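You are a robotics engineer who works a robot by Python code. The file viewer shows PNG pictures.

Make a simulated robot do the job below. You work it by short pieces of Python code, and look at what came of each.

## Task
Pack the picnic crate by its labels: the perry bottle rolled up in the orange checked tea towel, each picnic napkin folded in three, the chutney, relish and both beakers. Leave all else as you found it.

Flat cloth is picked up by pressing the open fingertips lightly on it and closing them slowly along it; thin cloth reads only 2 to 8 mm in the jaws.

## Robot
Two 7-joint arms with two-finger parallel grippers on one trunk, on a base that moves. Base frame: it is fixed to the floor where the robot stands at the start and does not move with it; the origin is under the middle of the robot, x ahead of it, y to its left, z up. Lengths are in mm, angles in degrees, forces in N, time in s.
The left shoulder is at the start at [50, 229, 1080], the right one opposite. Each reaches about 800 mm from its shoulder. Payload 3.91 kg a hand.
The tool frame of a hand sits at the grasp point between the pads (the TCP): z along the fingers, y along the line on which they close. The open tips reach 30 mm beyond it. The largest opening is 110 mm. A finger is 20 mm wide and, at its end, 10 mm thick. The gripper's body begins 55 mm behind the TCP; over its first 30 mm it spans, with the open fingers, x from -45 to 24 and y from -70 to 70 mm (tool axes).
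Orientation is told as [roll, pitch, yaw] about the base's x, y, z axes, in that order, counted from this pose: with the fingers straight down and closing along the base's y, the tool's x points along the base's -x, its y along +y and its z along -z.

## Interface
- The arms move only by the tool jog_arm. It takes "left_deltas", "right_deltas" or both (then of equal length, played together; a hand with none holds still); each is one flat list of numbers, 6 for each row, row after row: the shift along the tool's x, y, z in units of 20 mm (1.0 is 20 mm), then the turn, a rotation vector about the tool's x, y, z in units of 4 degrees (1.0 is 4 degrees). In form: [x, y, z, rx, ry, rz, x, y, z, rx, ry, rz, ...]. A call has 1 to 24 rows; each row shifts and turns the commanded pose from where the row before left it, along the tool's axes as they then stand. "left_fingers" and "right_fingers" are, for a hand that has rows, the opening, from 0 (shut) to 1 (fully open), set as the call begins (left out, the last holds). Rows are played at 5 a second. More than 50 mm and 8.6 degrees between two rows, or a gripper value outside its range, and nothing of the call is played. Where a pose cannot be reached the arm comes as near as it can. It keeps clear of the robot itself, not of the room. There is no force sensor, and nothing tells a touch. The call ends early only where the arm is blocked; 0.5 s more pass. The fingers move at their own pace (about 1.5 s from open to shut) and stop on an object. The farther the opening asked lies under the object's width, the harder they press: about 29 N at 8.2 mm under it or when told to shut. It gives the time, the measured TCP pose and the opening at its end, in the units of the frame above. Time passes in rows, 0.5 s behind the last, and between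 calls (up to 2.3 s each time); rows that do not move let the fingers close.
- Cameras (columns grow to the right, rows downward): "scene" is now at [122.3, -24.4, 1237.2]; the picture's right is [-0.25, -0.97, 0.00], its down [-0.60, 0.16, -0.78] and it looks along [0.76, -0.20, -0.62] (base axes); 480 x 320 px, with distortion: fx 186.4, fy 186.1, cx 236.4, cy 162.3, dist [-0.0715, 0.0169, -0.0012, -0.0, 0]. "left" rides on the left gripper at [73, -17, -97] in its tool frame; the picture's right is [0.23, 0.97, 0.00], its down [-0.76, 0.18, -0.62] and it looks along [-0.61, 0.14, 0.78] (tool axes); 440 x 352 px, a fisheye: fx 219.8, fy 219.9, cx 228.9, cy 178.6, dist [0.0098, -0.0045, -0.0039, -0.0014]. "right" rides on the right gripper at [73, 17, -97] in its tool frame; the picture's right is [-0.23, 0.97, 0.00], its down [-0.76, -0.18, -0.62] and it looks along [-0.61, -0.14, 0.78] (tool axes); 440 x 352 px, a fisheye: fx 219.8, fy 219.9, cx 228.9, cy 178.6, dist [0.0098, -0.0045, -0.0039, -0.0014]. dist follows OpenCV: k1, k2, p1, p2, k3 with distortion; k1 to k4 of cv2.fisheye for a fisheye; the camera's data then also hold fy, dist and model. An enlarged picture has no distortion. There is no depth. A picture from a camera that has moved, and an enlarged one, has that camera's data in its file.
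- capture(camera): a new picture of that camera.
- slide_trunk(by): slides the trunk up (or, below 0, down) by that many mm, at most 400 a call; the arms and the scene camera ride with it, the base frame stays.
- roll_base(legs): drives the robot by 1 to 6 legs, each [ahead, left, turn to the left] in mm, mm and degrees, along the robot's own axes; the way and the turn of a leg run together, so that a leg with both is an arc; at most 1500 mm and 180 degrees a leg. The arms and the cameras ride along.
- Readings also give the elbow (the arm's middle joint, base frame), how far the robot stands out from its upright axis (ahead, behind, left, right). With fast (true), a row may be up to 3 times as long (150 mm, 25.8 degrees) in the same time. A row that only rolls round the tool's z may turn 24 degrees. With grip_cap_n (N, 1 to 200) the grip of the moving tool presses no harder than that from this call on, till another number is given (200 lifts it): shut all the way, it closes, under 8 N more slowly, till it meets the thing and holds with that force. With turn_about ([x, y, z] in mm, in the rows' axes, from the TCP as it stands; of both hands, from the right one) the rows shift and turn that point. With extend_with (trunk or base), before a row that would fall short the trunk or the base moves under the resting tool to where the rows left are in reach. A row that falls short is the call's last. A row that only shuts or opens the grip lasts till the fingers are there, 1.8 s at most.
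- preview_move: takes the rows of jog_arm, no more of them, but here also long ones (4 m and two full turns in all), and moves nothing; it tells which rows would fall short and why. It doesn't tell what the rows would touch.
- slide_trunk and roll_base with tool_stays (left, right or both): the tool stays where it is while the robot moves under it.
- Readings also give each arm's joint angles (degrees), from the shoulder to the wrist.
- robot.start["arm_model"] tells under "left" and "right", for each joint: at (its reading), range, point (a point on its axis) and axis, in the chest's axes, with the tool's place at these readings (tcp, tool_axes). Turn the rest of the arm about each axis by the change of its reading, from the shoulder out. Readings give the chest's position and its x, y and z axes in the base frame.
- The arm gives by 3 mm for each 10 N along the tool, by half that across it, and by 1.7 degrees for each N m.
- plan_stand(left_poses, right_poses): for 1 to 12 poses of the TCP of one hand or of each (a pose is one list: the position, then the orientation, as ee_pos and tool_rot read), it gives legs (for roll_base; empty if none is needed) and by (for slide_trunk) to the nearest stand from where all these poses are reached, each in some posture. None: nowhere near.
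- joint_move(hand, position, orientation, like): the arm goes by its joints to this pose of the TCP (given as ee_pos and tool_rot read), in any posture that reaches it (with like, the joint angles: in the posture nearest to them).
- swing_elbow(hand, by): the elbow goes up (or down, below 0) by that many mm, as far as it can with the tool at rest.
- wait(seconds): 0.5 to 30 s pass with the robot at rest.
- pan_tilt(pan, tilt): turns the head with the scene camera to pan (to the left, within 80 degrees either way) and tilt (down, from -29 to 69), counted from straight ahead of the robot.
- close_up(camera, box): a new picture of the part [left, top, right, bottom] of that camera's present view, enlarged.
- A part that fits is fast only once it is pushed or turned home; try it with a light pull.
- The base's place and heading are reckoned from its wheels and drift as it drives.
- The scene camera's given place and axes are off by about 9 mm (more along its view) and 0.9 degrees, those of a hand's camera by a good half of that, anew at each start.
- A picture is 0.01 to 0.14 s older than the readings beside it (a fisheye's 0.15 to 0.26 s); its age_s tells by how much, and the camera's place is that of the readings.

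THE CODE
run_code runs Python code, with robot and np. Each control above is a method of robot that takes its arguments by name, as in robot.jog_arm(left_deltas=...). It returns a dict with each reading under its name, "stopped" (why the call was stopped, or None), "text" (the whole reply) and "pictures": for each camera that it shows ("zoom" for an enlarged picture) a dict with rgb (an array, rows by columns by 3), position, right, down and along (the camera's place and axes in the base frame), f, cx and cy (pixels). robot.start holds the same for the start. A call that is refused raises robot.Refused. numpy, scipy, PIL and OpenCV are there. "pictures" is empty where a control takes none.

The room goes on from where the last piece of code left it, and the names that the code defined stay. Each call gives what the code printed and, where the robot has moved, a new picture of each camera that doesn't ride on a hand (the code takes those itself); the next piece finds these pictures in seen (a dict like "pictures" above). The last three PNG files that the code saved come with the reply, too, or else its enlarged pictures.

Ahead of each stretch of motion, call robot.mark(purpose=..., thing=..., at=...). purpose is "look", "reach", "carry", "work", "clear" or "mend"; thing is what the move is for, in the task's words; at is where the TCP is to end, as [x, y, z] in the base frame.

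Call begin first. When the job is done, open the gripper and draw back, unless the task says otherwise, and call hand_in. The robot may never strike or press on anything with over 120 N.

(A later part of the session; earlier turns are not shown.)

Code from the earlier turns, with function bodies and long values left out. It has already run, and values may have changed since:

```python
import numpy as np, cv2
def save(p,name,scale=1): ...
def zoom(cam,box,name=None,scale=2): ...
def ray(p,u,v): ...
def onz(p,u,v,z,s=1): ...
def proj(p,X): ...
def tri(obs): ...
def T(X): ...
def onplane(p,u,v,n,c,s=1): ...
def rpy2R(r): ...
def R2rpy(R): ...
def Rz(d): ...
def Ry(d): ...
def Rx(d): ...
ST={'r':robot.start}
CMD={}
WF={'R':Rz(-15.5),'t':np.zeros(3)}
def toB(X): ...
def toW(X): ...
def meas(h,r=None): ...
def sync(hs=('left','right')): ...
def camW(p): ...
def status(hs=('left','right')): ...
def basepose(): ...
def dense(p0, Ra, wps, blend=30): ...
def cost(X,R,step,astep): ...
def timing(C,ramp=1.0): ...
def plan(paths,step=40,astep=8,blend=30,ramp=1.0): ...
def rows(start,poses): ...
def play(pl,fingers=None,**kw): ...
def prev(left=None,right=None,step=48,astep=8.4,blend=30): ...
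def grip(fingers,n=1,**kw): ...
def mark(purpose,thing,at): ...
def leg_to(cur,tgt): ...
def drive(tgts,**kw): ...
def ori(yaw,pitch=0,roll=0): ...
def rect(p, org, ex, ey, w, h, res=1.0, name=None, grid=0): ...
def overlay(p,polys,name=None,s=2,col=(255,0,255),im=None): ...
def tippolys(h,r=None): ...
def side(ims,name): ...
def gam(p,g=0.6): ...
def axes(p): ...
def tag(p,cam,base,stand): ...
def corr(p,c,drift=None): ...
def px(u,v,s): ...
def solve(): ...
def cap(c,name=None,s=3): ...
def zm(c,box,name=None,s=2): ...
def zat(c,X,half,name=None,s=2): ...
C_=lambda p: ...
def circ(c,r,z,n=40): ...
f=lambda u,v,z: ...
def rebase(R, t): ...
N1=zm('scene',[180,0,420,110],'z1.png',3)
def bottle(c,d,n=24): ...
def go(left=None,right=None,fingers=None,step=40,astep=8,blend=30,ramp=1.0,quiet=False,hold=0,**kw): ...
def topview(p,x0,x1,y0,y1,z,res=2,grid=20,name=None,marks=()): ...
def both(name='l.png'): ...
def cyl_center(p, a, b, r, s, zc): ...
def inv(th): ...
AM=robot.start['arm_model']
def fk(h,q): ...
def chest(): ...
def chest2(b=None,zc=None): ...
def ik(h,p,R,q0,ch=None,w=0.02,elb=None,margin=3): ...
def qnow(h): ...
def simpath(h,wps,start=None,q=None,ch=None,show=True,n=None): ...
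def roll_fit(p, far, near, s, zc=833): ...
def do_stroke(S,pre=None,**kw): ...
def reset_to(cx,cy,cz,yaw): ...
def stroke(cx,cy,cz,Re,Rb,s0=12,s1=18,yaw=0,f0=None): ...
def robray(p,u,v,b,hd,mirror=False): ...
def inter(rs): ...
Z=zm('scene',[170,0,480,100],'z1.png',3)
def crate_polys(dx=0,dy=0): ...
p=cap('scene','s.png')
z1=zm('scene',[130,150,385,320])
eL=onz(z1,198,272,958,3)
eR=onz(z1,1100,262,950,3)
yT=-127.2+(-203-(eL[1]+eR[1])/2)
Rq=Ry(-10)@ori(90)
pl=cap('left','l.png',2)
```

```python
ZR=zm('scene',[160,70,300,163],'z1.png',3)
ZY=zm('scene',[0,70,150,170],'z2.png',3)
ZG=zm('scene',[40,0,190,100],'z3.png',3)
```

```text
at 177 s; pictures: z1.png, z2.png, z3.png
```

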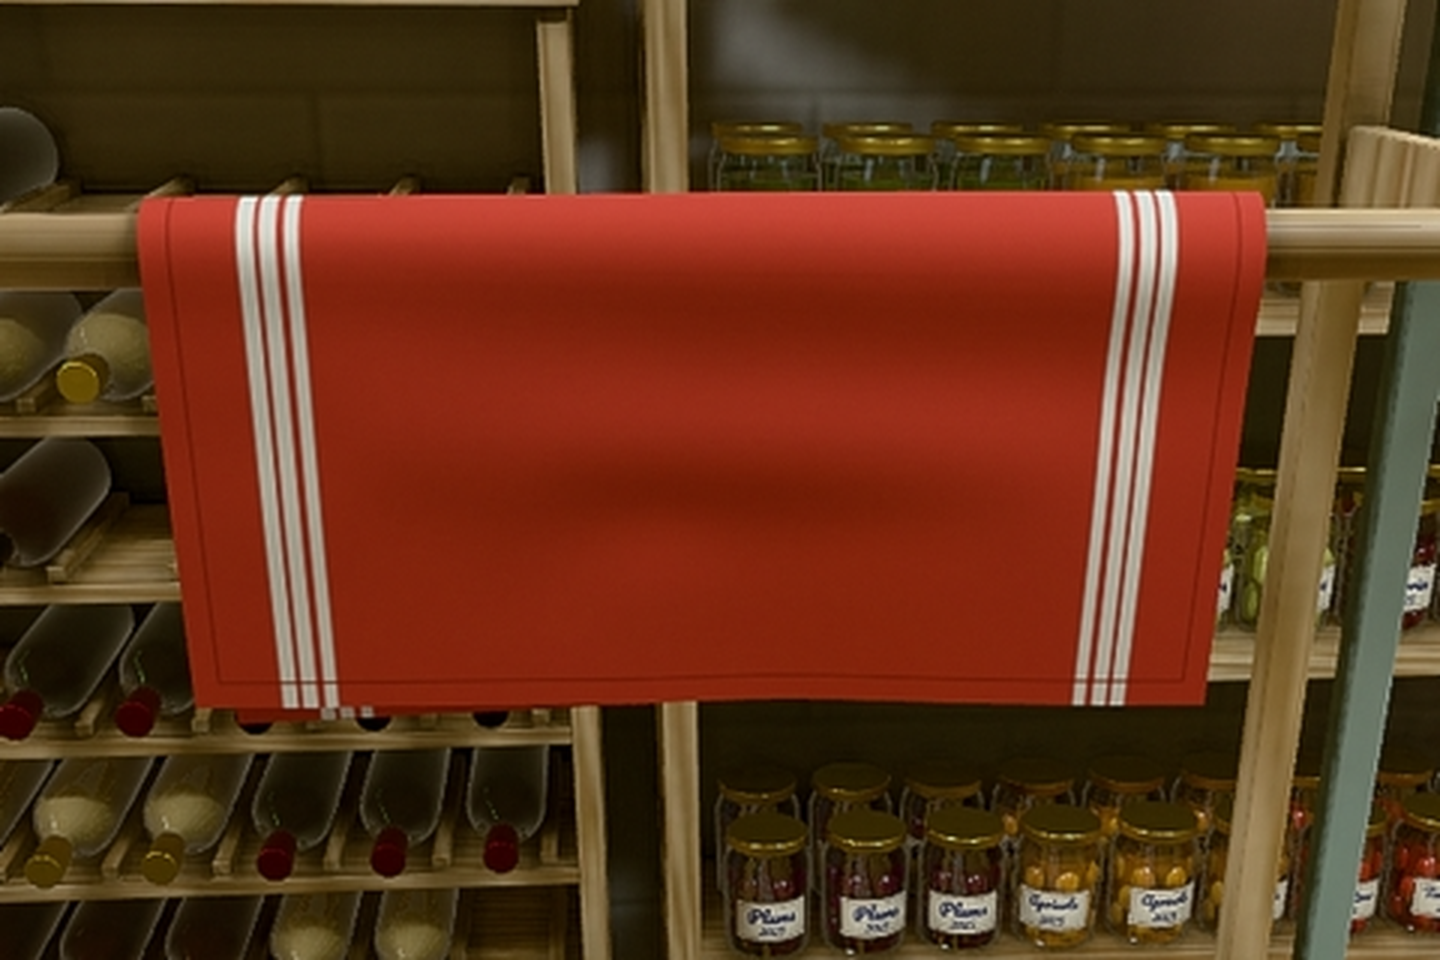

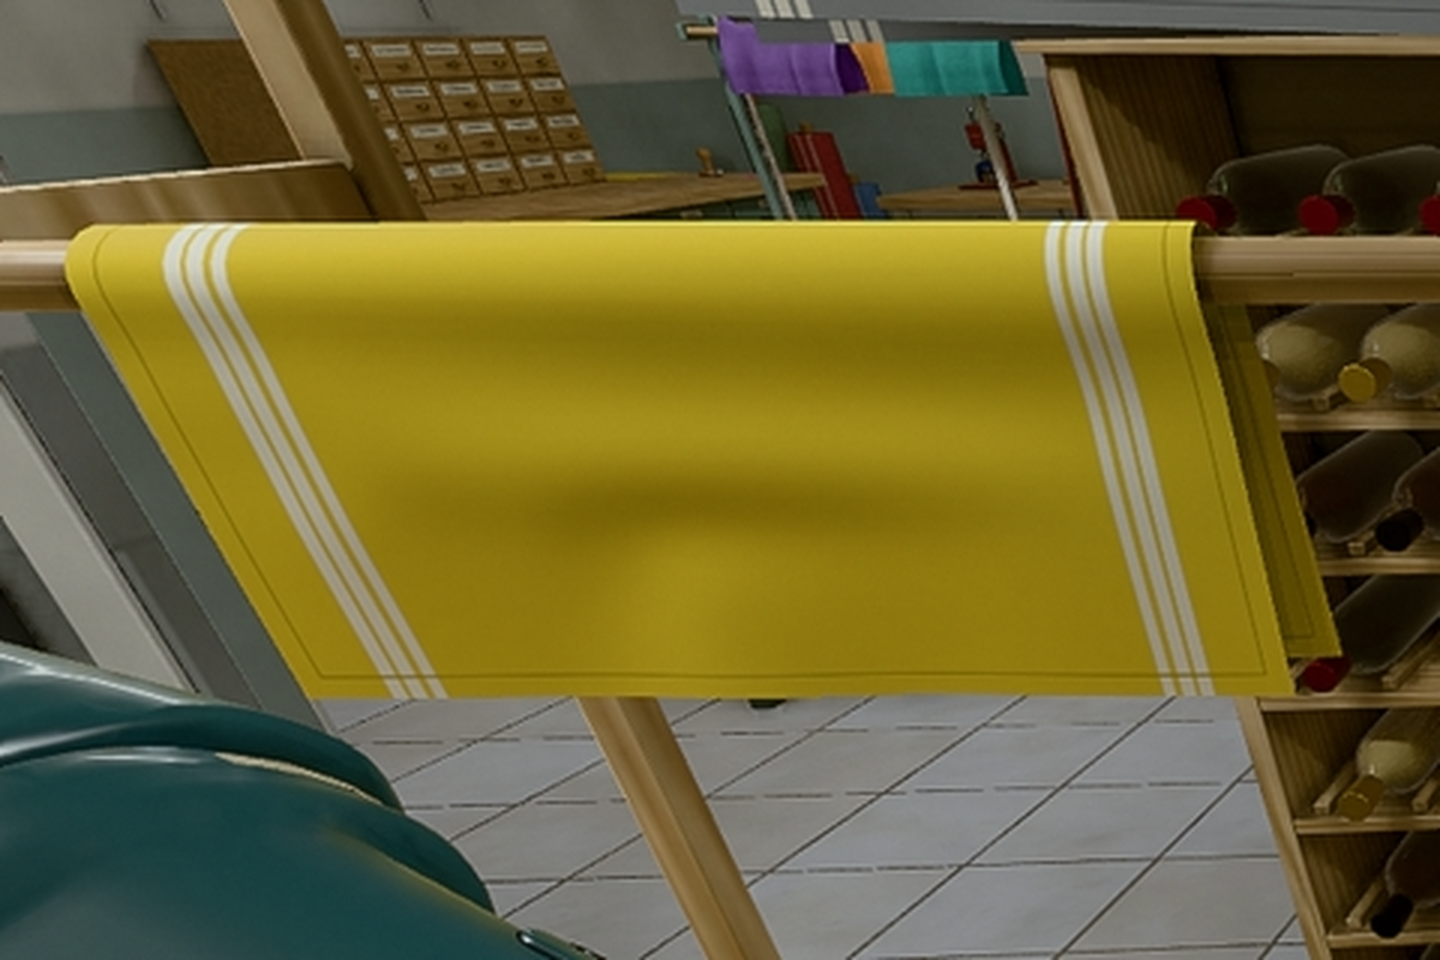

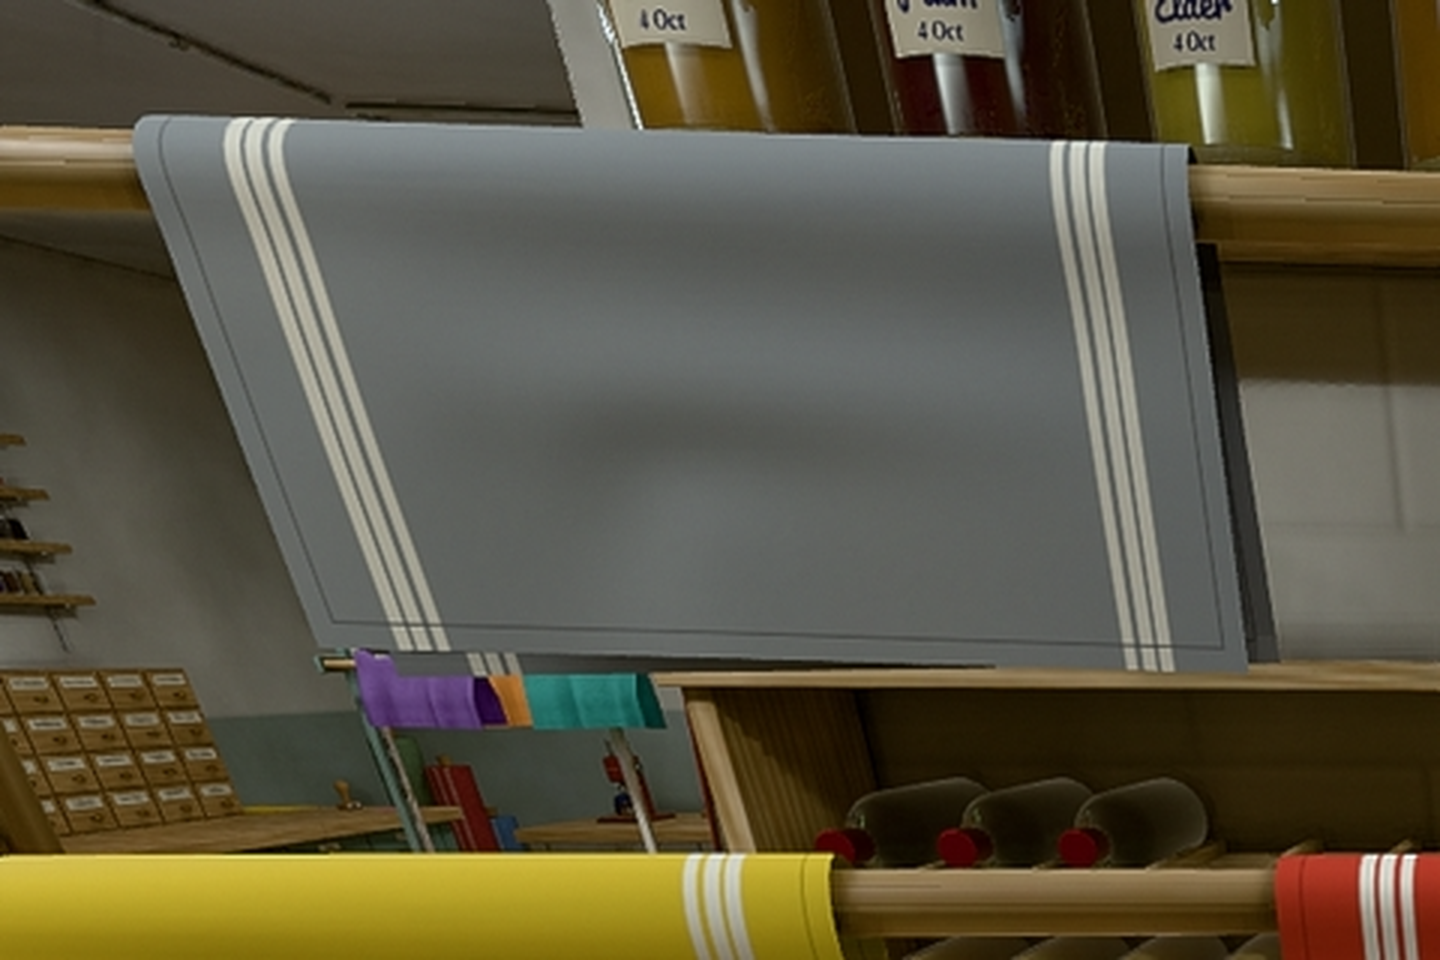

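```python
print('red front L',tri([(ZR,197,708,3),(Z,811,130,3),(N1,783,584,3)]))
print('red back L',tri([(ZR,237,723,3),(Z,798,141,3),(N1,772,592,3)]))
print('red front R',tri([(ZR,1204,704,3),(Z,1285,143,3)]))
print('yel front L',tri([(ZY,310,698,3),(Z,115,122,3),(N1,153,579,3)]))
print('yel front R',tri([(ZY,1295,694,3),(Z,597,141,3),(N1,584,594,3)]))
print('grey front L',tri([(ZG,320,649,3),(N1,314,239,3)]))
print('grey front R',tri([(ZG,1250,672,3),(N1,753,253,3)]))
print('red top L',tri([(ZR,150,199,3),(N1,832,348,3)]),'yel top R',tri([(ZY,1195,222,3),(N1,619,343,3)]))
for X in (478,482): print(X,'rail',[onplane(ZR,*q,[1,0,0],X,3) for q in [(60,213),(60,289),(1320,209),(1320,283),(700,193)]])
print('yel back R',onplane(ZY,1342,657,[1,0,0],494,3),onplane(ZY,1342,657,[1,0,0],490,3))
for X in (575,): print('upper rail',[onplane(ZG,*q,[1,0,0],X,3) for q in [(60,126),(60,209),(1300,168),(1300,263),(700,131)]])
print('grey back R',onplane(ZG,1281,662,[1,0,0],588,3),'back L',onplane(ZG,400,674,[1,0,0],588,3))
```

```text
red front L (array([ 460.7,  -28. , 1155.6]), [1.8, 1.8, 1.9])
red back L (array([ 482.7,  -32.9, 1144.3]), [0.2, 0.7, 0.5])
red front R (array([ 460.9, -304.4, 1150.1]), [0.2, 0.2])
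yel front L (array([ 466.5,  371.8, 1154.2]), [0.9, 0.2, 0.8])
yel front R (array([ 464.5,   93.9, 1147.6]), [0.7, 0.7, 0.9])
grey front L (array([ 574.1,  270.3, 1332.7]), [0.3, 0.3])
grey front R (array([ 575.6,   -6.7, 1327.4]), [0.5, 0.5])
red top L (array([ 476.5,  -31.2, 1282.5]), [0.3, 0.3]) yel top R (array([ 477.5,   91.8, 1283.7]), [0.0, 0.0])
478 rail [array([ 478. ,   -8.9, 1279.5]), array([ 478. ,   -5.9, 1261.9]), array([ 478. , -325.5, 1278.8]), array([ 478. , -328.2, 1260.6]), array([ 478. , -165.2, 1283.4])]
482 rail [array([ 482. ,   -7.9, 1279.1]), array([ 482. ,   -4.8, 1261.3]), array([ 482. , -327. , 1278.4]), array([ 482. , -329.7, 1260. ]), array([ 482. , -165.4, 1283. ])]
yel back R [ 494.    90.2 1149.3] [ 490.    88.4 1150.8]
upper rail [array([ 575. ,  285.1, 1457.5]), array([ 575. ,  293.6, 1439.6]), array([ 575. ,  -41.6, 1456.7]), array([ 575. ,  -38.4, 1434.7]), array([ 575. ,  120.5, 1460.7])]
grey back R [ 588.   -14.3 1330.7] back L [ 588.   259.  1326.1]
at 177 s; pictures: none, as the robot has not moved
```

```python
def clothR(h,gam,e,beta,cam='in'):
    s=1 if h=='left' else -1; y0=90*s*(1 if cam=='in' else -1)
    return Rz(gam)@Ry(-(e+90))@Rx(-s*beta)@ori(y0)
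def pair(c,gam,e,bl,br,sp,cams=('in','in'),dz=0):
    out={}
    for h,s,b,cm in (('left',1,bl,cams[0]),('right',-1,br,cams[1])):
        R=clothR(h,gam,e,b,cm); tip=np.array(c,float)+Rz(gam)@[0,s*sp/2,0]+[0,0,s*dz/2]; out[h]=(tip-30*R[:,2],R)
    return out
def interp_keys(keys,n=6):
    K=np.array([np.r_[k[0],k[1:]] for k in keys],float); s=np.linspace(0,len(K)-1,n*(len(K)-1)+1)
    return np.stack([np.interp(s,np.arange(len(K)),K[:,i]) for i in range(K.shape[1])],1)
def simkeys(h,keys,cams,q0,ch,n=8,show=True):
    q=np.array(q0,float); worst=0; jump=0; Q=[]
    for i,k in enumerate(interp_keys(keys,n)):
        p,R=pair(k[:3],*k[3:8],cams)[h]; q2,e,ea,pts=ik(h,p,R,q,ch)
        if i==0:
            for _ in range(2): q2,e,ea,pts=ik(h,p,R,q2,ch)
        else: jump=max(jump,np.abs(q2-q).max())
        q=q2; worst=max(worst,e+3*ea); Q.append(q)
        if show and i%n==0: print('  ',k[:6].round(),q.round(),'%.0f %.0f'%(e,ea),'elb',pts[3].round())
    return worst,jump,np.array(Q)
keys=[((456,-166,1172),0,65,0,10,240),((400,-166,1200),0,45,0,10,238),((330,-166,1270),0,5,0,10,236),((265,-166,1320),0,-25,0,10,236),((280,-130,1220),-30,-70,-5,10,236),((330,-30,1130),-90,-90,-12,12,236),((330,-110,1010),-90,-90,-12,12,236),((330,-30,920),-90,-90,-12,12,236),((330,-110,830),-90,-90,-12,12,236)]
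ch=chest2()
for h in ('left','right'):
  for cm in ('in','out'):
    for nm,q0 in (('B',[70,15,-80,50,-100,-60,0]),('A',[70,15,-80,50,80,60,0])):
      for q7 in (-100,100):
        q0=list(q0[:6])+[q7]; w,j,Q=simkeys(h,keys,(cm,cm),q0,ch,show=False); print(h,cm,nm,q7,'worst %.0f jump %.0f'%(w,j),'start',Q[0].round(),'min',Q.min(0).round(),'max',Q.max(0).round())
```

```text
left in B -100 worst 202 jump 96 start [  59.   14.  -73.   63. -102.  -79. -137.] min [  53.   -9. -144.   47. -102.  -98. -169.] max [ 167.   33.  -68.  132.   83.   76. -112.]
left in B 100 worst 168 jump 141 start [ 29.  -0. -24.  98. -90. -21. 169.] min [  22.  -20.  -34.    5. -149. -112.   12.] max [117.   3. 144. 132. -11. -21. 169.]
left in A -100 worst 168 jump 143 start [ 62.  15. -79.  63.  83.  82.  43.] min [  56.  -20.  -79.    5.   31.   71. -169.] max [131.  30. 144. 132. 161. 112.  43.]
left in A 100 worst 168 jump 143 start [ 58.  14. -72.  63.  77.  78.  43.] min [  51.  -20.  -72.    5.   31.   65. -169.] max [131.  27. 144. 132. 161. 112.  43.]
left out B -100 worst 0 jump 18 start [ 62.  15. -79.  63. -97. -82.  43.] min [  58.    2.  -85.   47.  -97. -112. -141.] max [117.  31. -49. 132.  87. -71.  43.]
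left out B 100 worst 168 jump 141 start [  58.   14.  -72.   63. -103.  -78.   43.] min [  51.  -20.  -72.    5. -149. -112. -169.] max [131.  27. 144. 132.  -2. -65.  43.]
left out A -100 worst 244 jump 140 start [  59.   14.  -73.   63.   78.   79. -137.] min [  53.   -3. -128.   47.   78.  -84. -169.] max [167.  47. -68. 141. 161. 100. -29.]
left out A 100 worst 168 jump 143 start [ 29.  -0. -24.  98.  90.  21. 169.] min [ 22. -20. -34.   5.  31.  21.   4.] max [131.   3. 144. 132. 161. 112. 169.]
right in B -100 worst 60 jump 23 start [  61.   30.  -76.   70. -105.  -74. -128.] min [  57.   -3. -133.   70. -105. -112. -169.] max [167.  57. -67. 139. 106. -54. -77.]
right in B 100 worst 251 jump 64 start [ 34.  -6.   2.  70. -20.  52.  98.] min [  18.   -6. -144.   70.  -22. -112.   98.] max [167.  39.   2. 139. 161.  52. 169.]
right in A -100 worst 251 jump 123 start [ 65.  31. -85.  70.  81.  79.  51.] min [  64.   -2. -144.   70.   80.  -72.   -2.] max [167.  63. -77. 140. 161.  79. 169.]
right in A 100 worst 251 jump 123 start [ 60.  30. -75.  70.  73.  74.  53.] min [  55.   -2. -144.   70.   73.  -72.   -8.] max [167.  63. -66. 140. 161.  74. 169.]
right out B -100 worst 0 jump 12 start [ 65.  31. -85.  70. -99. -79.  51.] min [  64.   -3. -111.   70.  -99. -112.  -22.] max [119.  58. -57. 139. 106. -62. 103.]
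right out B 100 worst 0 jump 12 start [  60.   30.  -75.   70. -107.  -74.   53.] min [  55.   -3. -111.   70. -107. -112.  -25.] max [119.  56. -48. 139. 106. -56. 103.]
right out A -100 worst 151 jump 123 start [  61.   30.  -76.   70.   75.   74. -128.] min [  57.  -20. -144.   70.   75.  -78. -169.] max [167.  63. -71. 140. 161.  74. 109.]
right out A 100 worst 277 jump 87 start [ 34.  -6.   2.  70. 160. -52.  98.] min [ -1. -20. -63.  70. 144. -52.  81.] max [ 67.  54.   2. 139. 161. 112. 169.]
at 177 s; pictures: none, as the robot has not moved
```

```python
def body_pts(h,q,ch):
    c,C=ch; p,R,pts=fk(h,q); p=C@p+c; R=C@R; pts=pts@C.T+c; s=-1 if h=='left' else 1; S=[]
    for t in np.linspace(0,1,6): S.append(np.r_[pts[3]*(1-t)+pts[5]*t,62-14*min(1,t*3)])
    for t in (.3,.6): S.append(np.r_[pts[1]*(1-t)+pts[3]*t,60])
    for v,r in [((0,0,-140),42),((0,0,-110),42),((0,0,20),14),((0,0,-10),18),((0,0,-40),18),((76,17*s,-108),22),((55,12*s,-125),14),((75,17*s,-135),8),((-35,0,-70),16)]+[((x,y,z),12) for x in (-12,12) for y in (-58,-20,20,58) for z in (-67,-92)]:
        S.append(np.r_[p+R@np.array(v,float),r])
    return np.array(S)
def boxd(S,lo,hi):
    d=np.maximum(np.maximum(np.array(lo)-S[:,:3],S[:,:3]-np.array(hi)),0); return (np.linalg.norm(d,axis=1)-S[:,3]).min()
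OBS={'rail':([465,-430,1261],[483,470,1279]),'uprail':([570,-430,1438],[590,470,1458]),'wallL':([29,-5,800],[624,3,873]),'wallR':([29,-411,800],[624,-403,873]),'divB':([166,-404,800],[172,0,859]),'back':([504,-404,800],[624,0,892]),'roll':([34,-404,800],[166,0,882]),'floor':([0,-900,700],[690,900,808]),
'red':([459,-306,1143],[485,-27,1284]),'yel':([462,88,1146],[492,374,1284]),'grey':([572,-15,1325],[592,272,1462])}
def clear(h,Q,ch,skip=()):
    out={}
    for q in Q:
        S=body_pts(h,q,ch)
        for k,(lo,hi) in OBS.items():
            if k not in skip: out[k]=min(out.get(k,1e9),boxd(S,lo,hi))
    return {k:int(v) for k,v in out.items() if v<60}
def armd(Ql,Qr,ch):
    m=1e9
    for a,b in zip(Ql,Qr):
        A=body_pts('left',a,ch);B=body_pts('right',b,ch); m=min(m,(np.linalg.norm(A[:,None,:3]-B[None,:,:3],axis=2)-A[:,None,3]-B[None,:,3]).min())
    return int(m)
ch=chest2(zc=1240)
keys=[((405,-166,1135),0,55,-12,12,240),((456,-166,1135),0,60,-12,12,240),((456,-166,1172),0,60,-12,12,240),((400,-166,1205),0,42,-12,12,240),((335,-166,1265),0,5,-12,12,240),((270,-166,1310),0,-25,-12,12,240),((270,-130,1240),-35,-62,-18,12,240),((300,-50,1150),-85,-88,-30,14,240),((322,-26,1110),-90,-90,-30,14,240),((325,-26,1064),-90,-90,-28,14,240),((325,-114,975),-90,-90,-24,14,240),((325,-26,885),-90,-90,-20,14,240),((325,-95,820),-90,-90,-20,14,240)]
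QQ={}
for h in ('left','right'):
    w,j,Q=simkeys(h,keys,('out','out'),[70,15,-90,60,-100,-80,45],ch,n=6); QQ[h]=Q; print(h,w,j,clear(h,Q,ch,('red',)))
print(armd(QQ['left'],QQ['right'],ch))
for h in ('right','left'):
    Q=np.linspace(qnow(h),QQ[h][0],30); o='left' if h=='right' else 'right'; Qo=[qnow('left') if h=='right' else QQ['right'][0]]*30
    print(h,'joint move',clear(h,Q,ch),armd(*((Qo,Q) if h=='right' else (Q,Qo)),ch))
```

```text
[ 405. -166. 1135.    0.   55.  -12.] [ 51.  12. -83.  69. -89. -96.  34.] 0 0 elb [ 120.  146. 1048.]
   [ 456. -166. 1135.    0.   60.  -12.] [ 55.   2. -82.  42. -90. -96.  50.] 0 0 elb [ 137.   88. 1065.]
   [ 456. -166. 1172.    0.   60.  -12.] [ 57.   6. -81.  52. -89. -93.  44.] 0 0 elb [ 144.  109. 1075.]
   [ 400. -166. 1205.    0.   42.  -12.] [ 54.  20. -78.  94. -75. -87.  12.] 0 0 elb [ 124.  186. 1068.]
   [ 335. -166. 1265.    0.    5.  -12.] [  59.   16.  -62.  127.  -31. -106.  -34.] 0 0 elb [ 146.  166. 1094.]
   [ 270. -166. 1310.    0.  -25.  -12.] [  47.  -20.  -35.  131.  -46. -112.  -86.] 21 12 elb [ 103.  -18. 1057.]
   [ 270. -130. 1240.  -35.  -62.  -18.] [  49.  -20.  -13.  115.  -21. -112. -118.] 39 22 elb [ 111.  -11. 1063.]
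   [ 300.  -50. 1150.  -85.  -88.  -30.] [  54.  -20.   -6.   91.  -19. -112. -169.] 11 5 elb [ 127.   -9. 1085.]
   [ 322.  -26. 1110.  -90.  -90.  -30.] [  54.  -12.  -10.   86.   -7. -112. -169.] 0 0 elb [ 137.   31. 1078.]
   [ 325.  -26. 1064.  -90.  -90.  -28.] [  50.  -12.  -10.   85.   -7. -108. -169.] 0 0 elb [ 124.   33. 1059.]
   [ 325. -114.  975.  -90.  -90.  -24.] [  46.  -19.  -15.   69.  -11.  -96. -160.] 0 0 elb [ 104.   -6. 1051.]
   [325. -26. 885. -90. -90. -20.] [  39.  -10.  -10.   69.   -6.  -89. -167.] 0 0 elb [  87.   43. 1015.]
   [325. -95. 820. -90. -90. -20.] [  40.  -16.  -14.   51.  -10.  -75. -159.] 0 0 elb [  88.   10. 1026.]
left 104.24638312083216 17.024272799407193 {'rail': 2, 'wallL': 15, 'back': 48, 'floor': 7}
   [ 405. -166. 1135.    0.   55.  -12.] [ 58.  37. -94.  81. -96. -84.  46.] 0 0 elb [ 101. -527. 1099.]
   [ 456. -166. 1135.    0.   60.  -12.] [ 60.  26. -94.  59. -98. -87.  57.] 0 0 elb [ 129. -477. 1094.]
   [ 456. -166. 1172.    0.   60.  -12.] [ 63.  30. -93.  66. -97. -83.  54.] 0 0 elb [ 130. -495. 1112.]
   [ 400. -166. 1205.    0.   42.  -12.] [ 64.  48. -91. 105. -78. -69.  32.] 0 0 elb [  83. -575. 1142.]
   [ 335. -166. 1265.    0.    5.  -12.] [ 86.  62. -84. 141.  -3. -67.  -2.] 0 0 elb [  46. -622. 1230.]
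   [ 270. -166. 1310.    0.  -25.  -12.] [134.  61. -95. 139.  68. -71. -11.] 0 0 elb [   4. -620. 1355.]
   [ 270. -130. 1240.  -35.  -62.  -18.] [136.  32. -94. 124. 104. -92.  31.] 0 0 elb [  72. -508. 1435.]
   [ 300.  -50. 1150.  -85.  -88.  -30.] [ 129.    2. -101.  104.  113.  -76.   91.] 0 0 elb [ 125. -350. 1432.]
   [ 322.  -26. 1110.  -90.  -90.  -30.] [ 124.   -5. -105.   97.  109.  -72.   96.] 0 0 elb [ 138. -314. 1409.]
   [ 325.  -26. 1064.  -90.  -90.  -28.] [ 121.   -7. -109.   98.  105.  -67.   99.] 0 0 elb [ 147. -305. 1391.]
   [ 325. -114.  975.  -90.  -90.  -24.] [ 116.    3. -123.  113.   89.  -56.  108.] 0 0 elb [ 165. -356. 1366.]
   [325. -26. 885. -90. -90. -20.] [ 101.  -15. -127.   92.   85.  -54.  110.] 0 0 elb [ 172. -261. 1285.]
   [325. -95. 820. -90. -90. -20.] [  96.  -10. -137.   98.   71.  -47.  118.] 0 0 elb [ 184. -294. 1257.]
right 17.423006705453258 14.847756273501371 {'wallL': 16, 'wallR': 55, 'divB': 5, 'roll': 4, 'floor': 7}
-44
right joint move {'red': 14} 108
left joint move {'red': 37} 30
at 177 s; pictures: none, as the robot has not moved
```

```python
def margin(h,Q):
    rg=np.array(AM[h]['range']); return np.minimum(Q-rg[:,0],rg[:,1]-Q).min(0)
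def test(keys,ch,show=False,q0=None,skip=('red',),cams=('out','out'),n=6):
    QQ={}
    for h in ('left','right'):
        w,j,Q=simkeys(h,keys,cams,(q0 or {}).get(h,[70,15,-90,60,-100,-80,45]),ch,n=n,show=show); QQ[h]=Q; print(h,'err %.0f jump %.0f'%(w,j),'margin',margin(h,Q).round(),clear(h,Q,ch,skip))
    print('arms',armd(QQ['left'],QQ['right'],ch)); return QQ
tail=[((322,-26,1110),-90,-90,-30,14,240),((325,-26,1064),-90,-90,-28,14,240),((325,-114,975),-90,-90,-24,14,240),((325,-26,885),-90,-90,-20,14,240),((325,-95,820),-90,-90,-20,14,240)]
for zc in (1170,1240):
  for b0 in (-10,5):
    print(zc,b0)
    keys=[((405,-166,1135),0,55,b0,10,240),((456,-166,1135),0,60,b0,10,240),((456,-166,1172),0,60,b0,10,240),((380,-160,1180),0,45,b0,10,240),((275,-140,1170),-5,30,10,10,240),((340,-130,1160),-15,0,10,10,240),((350,-110,1150),-30,-35,5,10,240),((330,-70,1140),-60,-68,-12,12,240)]+tail
    QQ=test(keys,chest2(zc=zc),show=(zc==1240 and b0==5))
```

```text
1170 -10
left err 0 jump 15 margin [58. 31. 38.  5. 65. 25. 50.] {'rail': -7, 'wallL': 15, 'back': 48, 'floor': 7, 'yel': 5}
right err 16 jump 18 margin [54. 19. 38.  3. 67.  3. 67.] {'wallL': 16, 'wallR': 56, 'divB': 5, 'roll': 4, 'floor': 7}
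arms 42
1170 5
left err 0 jump 15 margin [56. 30. 35.  5. 63. 32. 50.] {'rail': -7, 'wallL': 15, 'back': 48, 'floor': 7, 'yel': 5}
right err 16 jump 18 margin [54. 19. 38.  3. 67.  3. 67.] {'wallL': 16, 'wallR': 56, 'divB': 5, 'roll': 4, 'floor': 7}
arms 43
1240 -10
left err 0 jump 17 margin [57. 25. 27. 12. 63. 20. 53.] {'rail': -7, 'wallL': 15, 'back': 48, 'floor': 7, 'yel': 5}
right err 156 jump 79 margin [84.  3. 49.  6. 67.  3. 75.] {'wallL': 16, 'divB': 5, 'roll': 4, 'floor': 7}
arms 49
1240 5
   [ 405. -166. 1135.    0.   55.    5.] [ 55.  23. -90.  76. -93. -87.  37.] 0 0 elb [ 120.  201. 1070.]
   [ 456. -166. 1135.    0.   60.    5.] [ 58.  13. -90.  52. -95. -89.  51.] 0 0 elb [ 140.  148. 1076.]
   [ 456. -166. 1172.    0.   60.    5.] [ 60.  16. -89.  61. -94. -85.  46.] 0 0 elb [ 144.  167. 1091.]
   [ 380. -160. 1180.    0.   45.    5.] [ 56.  32. -88. 100. -81. -79.  22.] 0 0 elb [ 107.  248. 1089.]
   [ 275. -140. 1170.   -5.   30.   10.] [ 53.  51. -92. 131. -72. -74.  13.] 0 0 elb [  50.  326. 1112.]
   [ 340. -130. 1160.  -15.    0.   10.] [ 74.  59. -89. 128. -19. -45.   7.] 0 0 elb [  52.  353. 1190.]
   [ 350. -110. 1150.  -30.  -35.    5.] [ 112.   52. -111.  109.   73.  -32.  -51.] 0 0 elb [  74.  331. 1311.]
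   [ 330.  -70. 1140.  -60.  -68.  -12.] [ 113.   31. -108.   82.  103.  -64.  -99.] 0 0 elb [ 135.  243. 1344.]
   [ 322.  -26. 1110.  -90.  -90.  -30.] [ 115.   23. -115.   86.   87.  -63. -115.] 0 0 elb [ 149.  206. 1355.]
   [ 325.  -26. 1064.  -90.  -90.  -28.] [ 110.   22. -117.   85.   85.  -60. -115.] 0 0 elb [ 159.  201. 1333.]
   [ 325. -114.  975.  -90.  -90.  -24.] [  99.    6. -117.   69.   85.  -58. -111.] 0 0 elb [ 188.  114. 1278.]
   [325. -26. 885. -90. -90. -20.] [  91.   15. -122.   69.   83.  -50. -119.] 0 0 elb [ 184.  164. 1232.]
   [325. -95. 820. -90. -90. -20.] [  80.    1. -122.   51.   82.  -48. -119.] 0 0 elb [ 184.   89. 1176.]
left err 0 jump 18 margin [55. 24. 25. 12. 61. 26. 53.] {'rail': -7, 'wallL': 15, 'back': 48, 'floor': 7, 'yel': 5}
   [ 405. -166. 1135.    0.   55.    5.] [ 57.  36. -93.  81. -95. -85.  45.] 0 0 elb [ 102. -523. 1095.]
   [ 456. -166. 1135.    0.   60.    5.] [ 59.  25. -93.  59. -97. -87.  57.] 0 0 elb [ 129. -473. 1091.]
   [ 456. -166. 1172.    0.   60.    5.] [ 62.  29. -92.  66. -96. -84.  53.] 0 0 elb [ 130. -491. 1108.]
   [ 380. -160. 1180.    0.   45.    5.] [ 60.  45. -92. 104. -83. -76.  32.] 0 0 elb [  82. -564. 1122.]
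   [ 275. -140. 1170.   -5.   30.   10.] [ 51.  49. -94. 134. -72. -86.   3.] 0 0 elb [  52. -578. 1101.]
   [ 340. -130. 1160.  -15.    0.   10.] [  56.   35.  -77.  137.  -28. -101.  -15.] 0 0 elb [ 103. -520. 1094.]
   [ 350. -110. 1150.  -30.  -35.    5.] [  27.  -20.  -36.  127.  -49. -112.  -64.] 3 2 elb [  28. -242.  992.]
   [ 330.  -70. 1140.  -60.  -68.  -12.] [  20.  -20.  -45.  127.  -41. -112.  -19.] 53 30 elb [  -7. -240.  976.]
   [ 322.  -26. 1110.  -90.  -90.  -30.] [  86.   -6.  -71.   97.   73. -112.   96.] 0 0 elb [ 187. -307. 1223.]
   [ 325.  -26. 1064.  -90.  -90.  -28.] [  81.   -5.  -76.   98.   69. -108.   96.] 0 0 elb [ 186. -314. 1198.]
   [ 325. -114.  975.  -90.  -90.  -24.] [  72.   13.  -83.  113.   61. -101.   95.] 0 0 elb [ 173. -411. 1147.]
   [325. -26. 885. -90. -90. -20.] [ 65.  -2. -92.  92.  51. -91.  95.] 0 0 elb [ 160. -326. 1108.]
   [325. -95. 820. -90. -90. -20.] [ 60.  10. -98.  98.  45. -83.  94.] 0 0 elb [ 148. -391. 1084.]
right err 156 jump 79 margin [84.  3. 49.  6. 67.  3. 75.] {'wallL': 16, 'divB': 5, 'roll': 4, 'floor': 7}
arms 47
at 177 s; pictures: none, as the robot has not moved
```

```python
def clear(h,Q,ch,skip=(),n=6):
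    out={}
    for i,q in enumerate(Q):
        S=body_pts(h,q,ch)
        for k,(lo,hi) in OBS.items():
            if k in skip: continue
            d=np.linalg.norm(np.maximum(np.maximum(np.array(lo)-S[:,:3],S[:,:3]-np.array(hi)),0),axis=1)-S[:,3]
            if d.min()<out.get(k,(1e9,))[0]: out[k]=(int(d.min()),round(i/n,1),int(d.argmin()))
    return {k:v for k,v in out.items() if v[0]<40}
tail=[((310,-30,1125),-90,-90,-36,14,240),((324,-26,1100),-90,-90,-36,14,240),((325,-26,1064),-90,-90,-32,14,240),((325,-114,975),-90,-90,-24,14,240),((325,-26,885),-90,-90,-20,14,240),((325,-95,820),-90,-90,-20,14,240)]
for zc in (1170,1210):
    keys=[((405,-166,1135),0,55,-5,10,240),((456,-166,1135),0,60,-5,10,240),((456,-166,1172),0,60,-5,10,240),((380,-160,1180),0,45,0,12,240),((275,-145,1170),0,32,10,15,240),((365,-135,1155),0,0,12,18,240),((365,-130,1145),0,-35,10,18,240),((320,-110,1135),-15,-68,0,16,240),((305,-60,1130),-55,-85,-20,14,240)]+tail
    QQ=test(keys,chest2(zc=zc),show=(zc==1210))
```

```text
left err 0 jump 10 margin [69. 32. 57.  5. 75.  9. 47.] {'rail': (18, 10.0, 13), 'wallL': (15, 13.0, 10), 'floor': (7, 14.0, 10)}
right err 0 jump 11 margin [52. 17. 30.  3. 60. 20. 63.] {'wallL': (16, 13.0, 10), 'divB': (5, 14.0, 11), 'roll': (4, 14.0, 12), 'floor': (7, 14.0, 10)}
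arms 24
   [ 405. -166. 1135.    0.   55.   -5.] [ 54.  19. -85.  78. -89. -90.  31.] 0 0 elb [ 125.  180. 1036.]
   [ 456. -166. 1135.    0.   60.   -5.] [ 58.  10. -85.  55. -91. -91.  45.] 0 0 elb [ 143.  131. 1048.]
   [ 456. -166. 1172.    0.   60.   -5.] [ 61.  13. -84.  62. -89. -88.  41.] 0 0 elb [ 149.  147. 1061.]
   [ 380. -160. 1180.    0.   45.    0.] [ 57.  30. -84. 102. -77. -81.  17.] 0 0 elb [ 114.  237. 1059.]
   [ 275. -145. 1170.    0.   32.   10.] [ 52.  47. -89. 134. -69. -78.   2.] 0 0 elb [  60.  312. 1072.]
   [ 365. -135. 1155.    0.    0.   12.] [ 67.  50. -78. 132. -12. -69.  -6.] 0 0 elb [  81.  322. 1131.]
   [ 365. -130. 1145.    0.  -35.   10.] [ 83.  45. -69. 124.  44. -80. -20.] 0 0 elb [ 110.  307. 1187.]
   [ 320. -110. 1135.  -15.  -68.    0.] [ 91.  37. -68. 101.  79. -98. -44.] 0 0 elb [ 139.  271. 1223.]
   [ 305.  -60. 1130.  -55.  -85.  -20.] [  97.   26.  -78.   83.   74. -102.  -90.] 0 0 elb [ 165.  216. 1251.]
   [ 310.  -30. 1125.  -90.  -90.  -36.] [  96.   28.  -82.   93.   64.  -85. -116.] 0 0 elb [ 160.  229. 1244.]
   [ 324.  -26. 1100.  -90.  -90.  -36.] [  94.   28.  -83.   91.   62.  -82. -117.] 0 0 elb [ 162.  229. 1231.]
   [ 325.  -26. 1064.  -90.  -90.  -32.] [  91.   27.  -84.   88.   63.  -81. -119.] 0 0 elb [ 165.  224. 1217.]
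   [ 325. -114.  975.  -90.  -90.  -24.] [  84.   10.  -87.   70.   63.  -78. -118.] 0 0 elb [ 188.  135. 1180.]
   [325. -26. 885. -90. -90. -20.] [  76.   21.  -90.   72.   63.  -69. -125.] 0 0 elb [ 168.  192. 1140.]
   [325. -95. 820. -90. -90. -20.] [  71.    7.  -92.   56.   59.  -64. -123.] 0 0 elb [ 173.  118. 1106.]
left err 0 jump 10 margin [72. 30. 55.  8. 73. 13. 47.] {'rail': (18, 10.0, 13), 'wallL': (15, 13.0, 10), 'floor': (7, 14.0, 10)}
   [ 405. -166. 1135.    0.   55.   -5.] [ 59.  38. -93.  86. -93. -82.  43.] 0 0 elb [ 102. -534. 1079.]
   [ 456. -166. 1135.    0.   60.   -5.] [ 62.  28. -92.  65. -96. -85.  54.] 0 0 elb [ 130. -488. 1075.]
   [ 456. -166. 1172.    0.   60.   -5.] [ 65.  31. -91.  71. -94. -81.  51.] 0 0 elb [ 131. -502. 1092.]
   [ 380. -160. 1180.    0.   45.    0.] [ 63.  48. -91. 108. -81. -72.  31.] 0 0 elb [  81. -575. 1109.]
   [ 275. -145. 1170.    0.   32.   10.] [ 59.  58. -95. 136. -70. -73.  12.] 0 0 elb [  36. -611. 1115.]
   [ 365. -135. 1155.    0.    0.   12.] [ 77.  57. -88. 133. -13. -58.   2.] 0 0 elb [  62. -608. 1169.]
   [ 365. -130. 1145.    0.  -35.   10.] [ 96.  53. -85. 124.  51. -61. -17.] 0 0 elb [  82. -595. 1233.]
   [ 320. -110. 1135.  -15.  -68.    0.] [103.  41. -81. 117.  85. -85.  -1.] 0 0 elb [ 121. -548. 1269.]
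   [ 305.  -60. 1130.  -55.  -85.  -20.] [108.  19. -82. 113.  96. -93.  59.] 0 0 elb [ 166. -442. 1304.]
   [ 310.  -30. 1125.  -90.  -90.  -36.] [111.  -2. -85.  96.  98. -94.  99.] 0 0 elb [ 169. -329. 1324.]
   [ 324.  -26. 1100.  -90.  -90.  -36.] [109.  -2. -88.  95.  95. -91.  98.] 0 0 elb [ 173. -326. 1310.]
   [ 325.  -26. 1064.  -90.  -90.  -32.] [106.  -3. -92.  97.  91. -88. 100.] 0 0 elb [ 179. -325. 1293.]
   [ 325. -114.  975.  -90.  -90.  -24.] [  99.   12. -102.  114.   80.  -80.  103.] 0 0 elb [ 186. -406. 1252.]
   [325. -26. 885. -90. -90. -20.] [  88.   -6. -108.   94.   72.  -75.  105.] 0 0 elb [ 187. -310. 1192.]
   [325. -95. 820. -90. -90. -20.] [  83.    4. -117.  101.   62.  -69.  108.] 0 0 elb [ 189. -363. 1164.]
right err 0 jump 11 margin [59. 17. 30.  7. 66. 21. 64.] {'wallL': (16, 13.0, 10), 'divB': (5, 14.0, 11), 'roll': (4, 14.0, 12), 'floor': (7, 14.0, 10)}
arms 29
at 177 s; pictures: none, as the robot has not moved
```

```python
ch=chest2(zc=1210)
PRE=pair((390,-166,1125),0,48,-3,10,240,('out','out'))
QP={}
for h in ('right','left'):
    q=QQ[h][0]
    for _ in range(2): q,e,ea,pts=ik(h,*PRE[h],q,ch,elb=1100,w=0.002)
    QP[h]=q; print(h,q.round(),e,ea,pts[3],pts[5])
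for h in ('right','left'):
    Q=np.linspace(qnow(h),QP[h],31); Qo=[qnow('left') if h=='right' else QP['right']]*31
    print(h,'joint move',clear(h,Q,ch),armd(*((Qo,Q) if h=='right' else (Q,Qo)),ch)); print(np.array([ch[1]@fk(h,q)[0]+ch[0] for q in Q[::5]]))
```

```text
right [  64.   42. -101.   95.  -84.  -84.   38.] 2.3449749192150794e-07 1.0285218073838026e-07 [ 100.4 -550.  1100. ] [ 245.  -324.2  964. ]
left [  69.   21. -109.   88.  -68. -102.   29.] 5.309587956105761e-07 1.8401531877299384e-07 [ 154.8  194.5 1100. ] [243.  -57.5 961.7]
right joint move {} 102
[[ 260.3 -336.4 1040.4]
 [ 298.4 -257.  1016.1]
 [ 335.6 -197.5 1022.3]
 [ 368.7 -171.  1047.8]
 [ 391.  -181.9 1078.1]
 [ 393.8 -225.9 1099.9]
 [ 370.2 -291.2 1103. ]]
left joint move {} 16
[[ 169.3  -88.6 1027. ]
 [ 144.  -178.8 1008.8]
 [ 151.4 -253.1 1040.1]
 [ 203.5 -283.6 1092.4]
 [ 282.5 -253.2 1131.6]
 [ 350.5 -165.7 1135.6]
 [ 370.   -47.6 1102.7]]
at 177 s; pictures: none, as the robot has not moved
```

```python
Rm=Ry(-35)@ori(90)
qm,e,ea,pts=ik('left',[320,0,1030],Rm,qnow('left'),ch)
Q=np.linspace(qm,QP['left'],31); print(qm.round(),clear('left',Q,ch),armd(Q,[QP['right']]*31,ch))
def jmove(h,pose,like):
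    p,R=pose; r=robot.joint_move(hand=h,position=[float(x) for x in toB(p)],orientation=[float(x) for x in R2rpy(WF['R']@R)],like=[float(x) for x in like]); ST['r']=r; CMD[h]=(np.array(p,float),R); status((h,)); return r
mark('reach','red napkin',PRE['left'][0])
ST['r']=robot.slide_trunk(by=40); sync(); print(ST['r']['chest position'])
go(left=[([320,0,1030],Rm)],fingers={'left':26},step=45)
jmove('right',PRE['right'],QP['right'])
jmove('left',PRE['left'],QP['left'])
p=cap('scene','s.png'); pl=cap('left','l.png',2); pr=cap('right','r.png',2)
```

```text
[ 111.   36. -119.  119. -120.   65.    2.] {} 15
[1404.8, 179.9, 1209.6]
t=179.9 left pos [ 318.5    0.3 1028.9] rpy [-34.7  -0.5  90.3] err [-1.5  0.3 -1.1] [0.5 0.3 0.3] w 26.1 q [ 110.5   36.3 -118.1  118.9 -120.2   65.9    2.4] elb [ 129.3  268.2 1291.9]
Traceback (most recent call last):
  File "code72", line 10, in <module>
    jmove('right',PRE['right'],QP['right'])
    ~~~~~^^^^^^^^^^^^^^^^^^^^^^^^^^^^^^^^^^
  File "code72", line 6, in jmove
    p,R=pose; r=robot.joint_move(hand=h,position=[float(x) for x in toB(p)],orientation=[float(x) for x in R2rpy(WF['R']@R)],like=[float(x) for x in like]); ST['r']=r; CMD[h]=(np.array(p,float),R); status((h,)); return r
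                ~~~~~~~~~~~~~~~~^^^^^^^^^^^^^^^^^^^^^^^^^^^^^^^^^^^^^^^^^^^^^^^^^^^^^^^^^^^^^^^^^^^^^^^^^^^^^^^^^^^^^^^^^^^^^^^^^^^^^^^^^^^^^^^^^^^^^^^^^^^
Refused: it found no way there; nothing moved
at 180 s; pictures: scene
```

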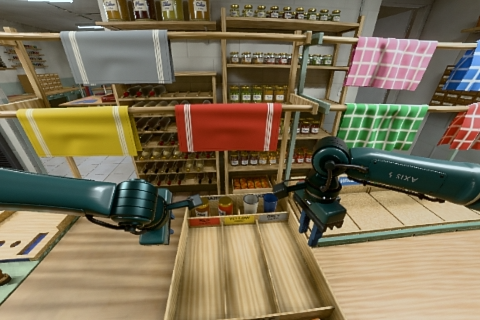

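```python
ch=chest2()
PRE=pair((365,-166,1160),0,38,-3,10,250,('out','out'))
for h in ('right','left'):
    q=QP[h]
    for _ in range(2): q,e,ea,pts=ik(h,*PRE[h],q,ch,elb=1120,w=0.002)
    QP[h]=q; print(h,q.round(),e,ea,pts[3],pts[5])
for h in ('right','left'):
    Q=np.linspace(qnow(h),QP[h],31); Qo=[qnow('left') if h=='right' else QP['right']]*31
    print(h,'joint move',clear(h,Q,ch),armd(*((Qo,Q) if h=='right' else (Q,Qo)),ch)); print(np.array([ch[1]@fk(h,q)[0]+ch[0] for q in Q[::5]]))
try: jmove('right',PRE['right'],QP['right'])
except robot.Refused as e: print('refused',e)
```

```text
right [ 65.  51. -97. 114. -73. -75.  27.] 9.36397497624076e-08 4.227524951505372e-08 [  71.8 -587.4 1120. ] [ 194.3 -329.2 1026.6]
left [  72.   28. -105.  108.  -60.  -99.   17.] 2.4907960981783324e-08 9.295013961697158e-09 [ 147.6  229.2 1120. ] [ 191.9  -52.5 1024.7]
right joint move {} 69
[[ 260.1 -336.3 1040.2]
 [ 278.3 -256.4 1021.6]
 [ 296.3 -194.5 1035.6]
 [ 316.6 -165.3 1070.2]
 [ 336.7 -175.6 1109. ]
 [ 348.6 -223.  1136.3]
 [ 341.7 -296.2 1141.8]]
left joint move {} 21
[[ 318.     1.4 1030. ]
 [ 276.8  -98.8 1005. ]
 [ 244.9 -177.5 1034.9]
 [ 245.2 -213.5 1095.6]
 [ 278.1 -196.6 1150.5]
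 [ 321.2 -132.7 1169. ]
 [ 341.4  -42.6 1141.6]]
refused it found no way there; nothing moved
at 180 s; pictures: scene
```

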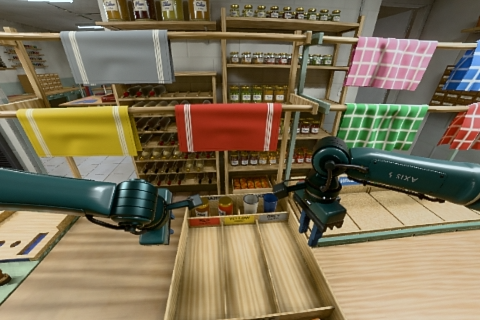

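```python
def fkW(h,q,ch=None):
    c,C=ch or chest2(); p,R,pts=fk(h,q); return C@p+c,C@R
def jpath(h,qa,qb,n,endpose=None):
    P=[fkW(h,q) for q in np.linspace(qa,qb,n+1)]; d0=CMD[h][0]-P[0][0]; d1=(endpose[0]-P[-1][0]) if endpose else d0
    out=[(p+d0+(d1-d0)*i/n,R) for i,(p,R) in enumerate(P)][1:]
    if endpose: out[-1]=endpose
    return out
def pv(pl):
    r=robot.preview_move(**{h+'_deltas':rows(CMD[h],pl[h]) for h in pl}); print(r['text']); return r
Jr=jpath('right',qnow('right'),QP['right'],14,PRE['right'])
r=pv({'right':Jr}); print(r.keys())
flip=[pair(k[0],*k[1:],('out','out'))['right'] for k in keys[2:11]]
r=pv({'right':Jr+flip})
r=pv({'right':[PRE['right']]})
```

```text
every row is in reach
dict_keys(['stopped', 'text', 'every row is in reach', 'pictures'])
right hand would fall short: row 22, 23 (row 22: the arm would meet the other arm; short by 33.0 mm and 11.0 degrees; the last pose is in reach with the trunk moved by -150.0 mm; with extend_with the robot looks for a place from which the rows are in reach)
every row is in reach
at 180 s; pictures: scene
```

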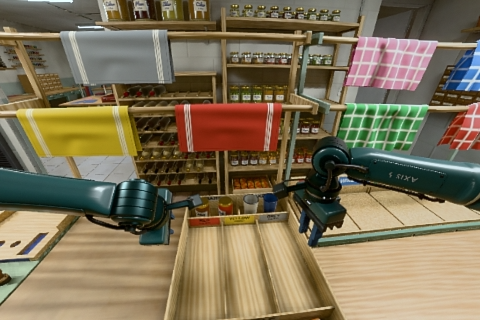

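```python
def swing(h,qb,endpose,fingers=None,**kw):
    P=jpath(h,qnow(h),qb,16,endpose)
    return go(**{h:[(p,R,0) for p,R in P]},step=45,astep=8.3,fingers=fingers,**kw)
mark('reach','red napkin',PRE['right'][0])
swing('right',QP['right'],PRE['right'],{'right':26})
Jl=jpath('left',qnow('left'),QP['left'],16,PRE['left'])
r=pv({'left':Jl})
```

```text
t=185.0 right pos [ 339.9 -299.  1143.6] rpy [-127.5    6.3   98.2] err [-1.8 -2.8  1.8] [-0.2  0.1  0.3] w 25.5 q [   8.4   20.2  -20.2  114.9 -114.1  -18.8   32. ] elb [ -57.4 -460.6  920. ]
every row is in reach
at 185 s; pictures: scene
```

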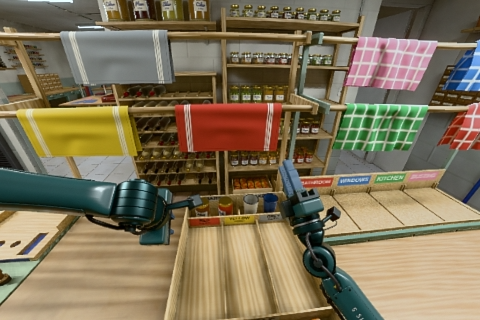

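```python
mark('reach','red napkin',PRE['left'][0])
swing('left',QP['left'],PRE['left'],hold=1)
status()
p=cap('scene','s.png'); pl=cap('left','l.png',2); pr=cap('right','r.png',2)
```

```text
t=192.7 left pos [ 336.7  -77.5 1156.4] rpy [130.2   6.5 -96.1] err [ -4.7 -34.9  14.8] [ 8.3 -2.5 -8.5] w 26.1 q [   9.7   -2.7  -26.1  109.1   47.8   16.9 -153.1] elb [-48.6  72.8 908.3]
t=192.7 left pos [ 336.7  -77.5 1156.4] rpy [130.2   6.5 -96.1] err [ -4.7 -34.9  14.8] [ 8.3 -2.5 -8.5] w 26.1 q [   9.7   -2.7  -26.1  109.1   47.8   16.9 -153.1] elb [-48.6  72.8 908.3]
t=192.7 right pos [ 340.  -298.6 1143.5] rpy [-127.5    6.4   98.2] err [-1.7 -2.4  1.7] [-0.3  0.   0.3] w 25.5 q [   8.4   20.1  -20.2  114.9 -114.   -18.7   31.9] elb [ -57.8 -457.   921. ]
at 193 s; pictures: scene, s.png, l.png, r.png
```

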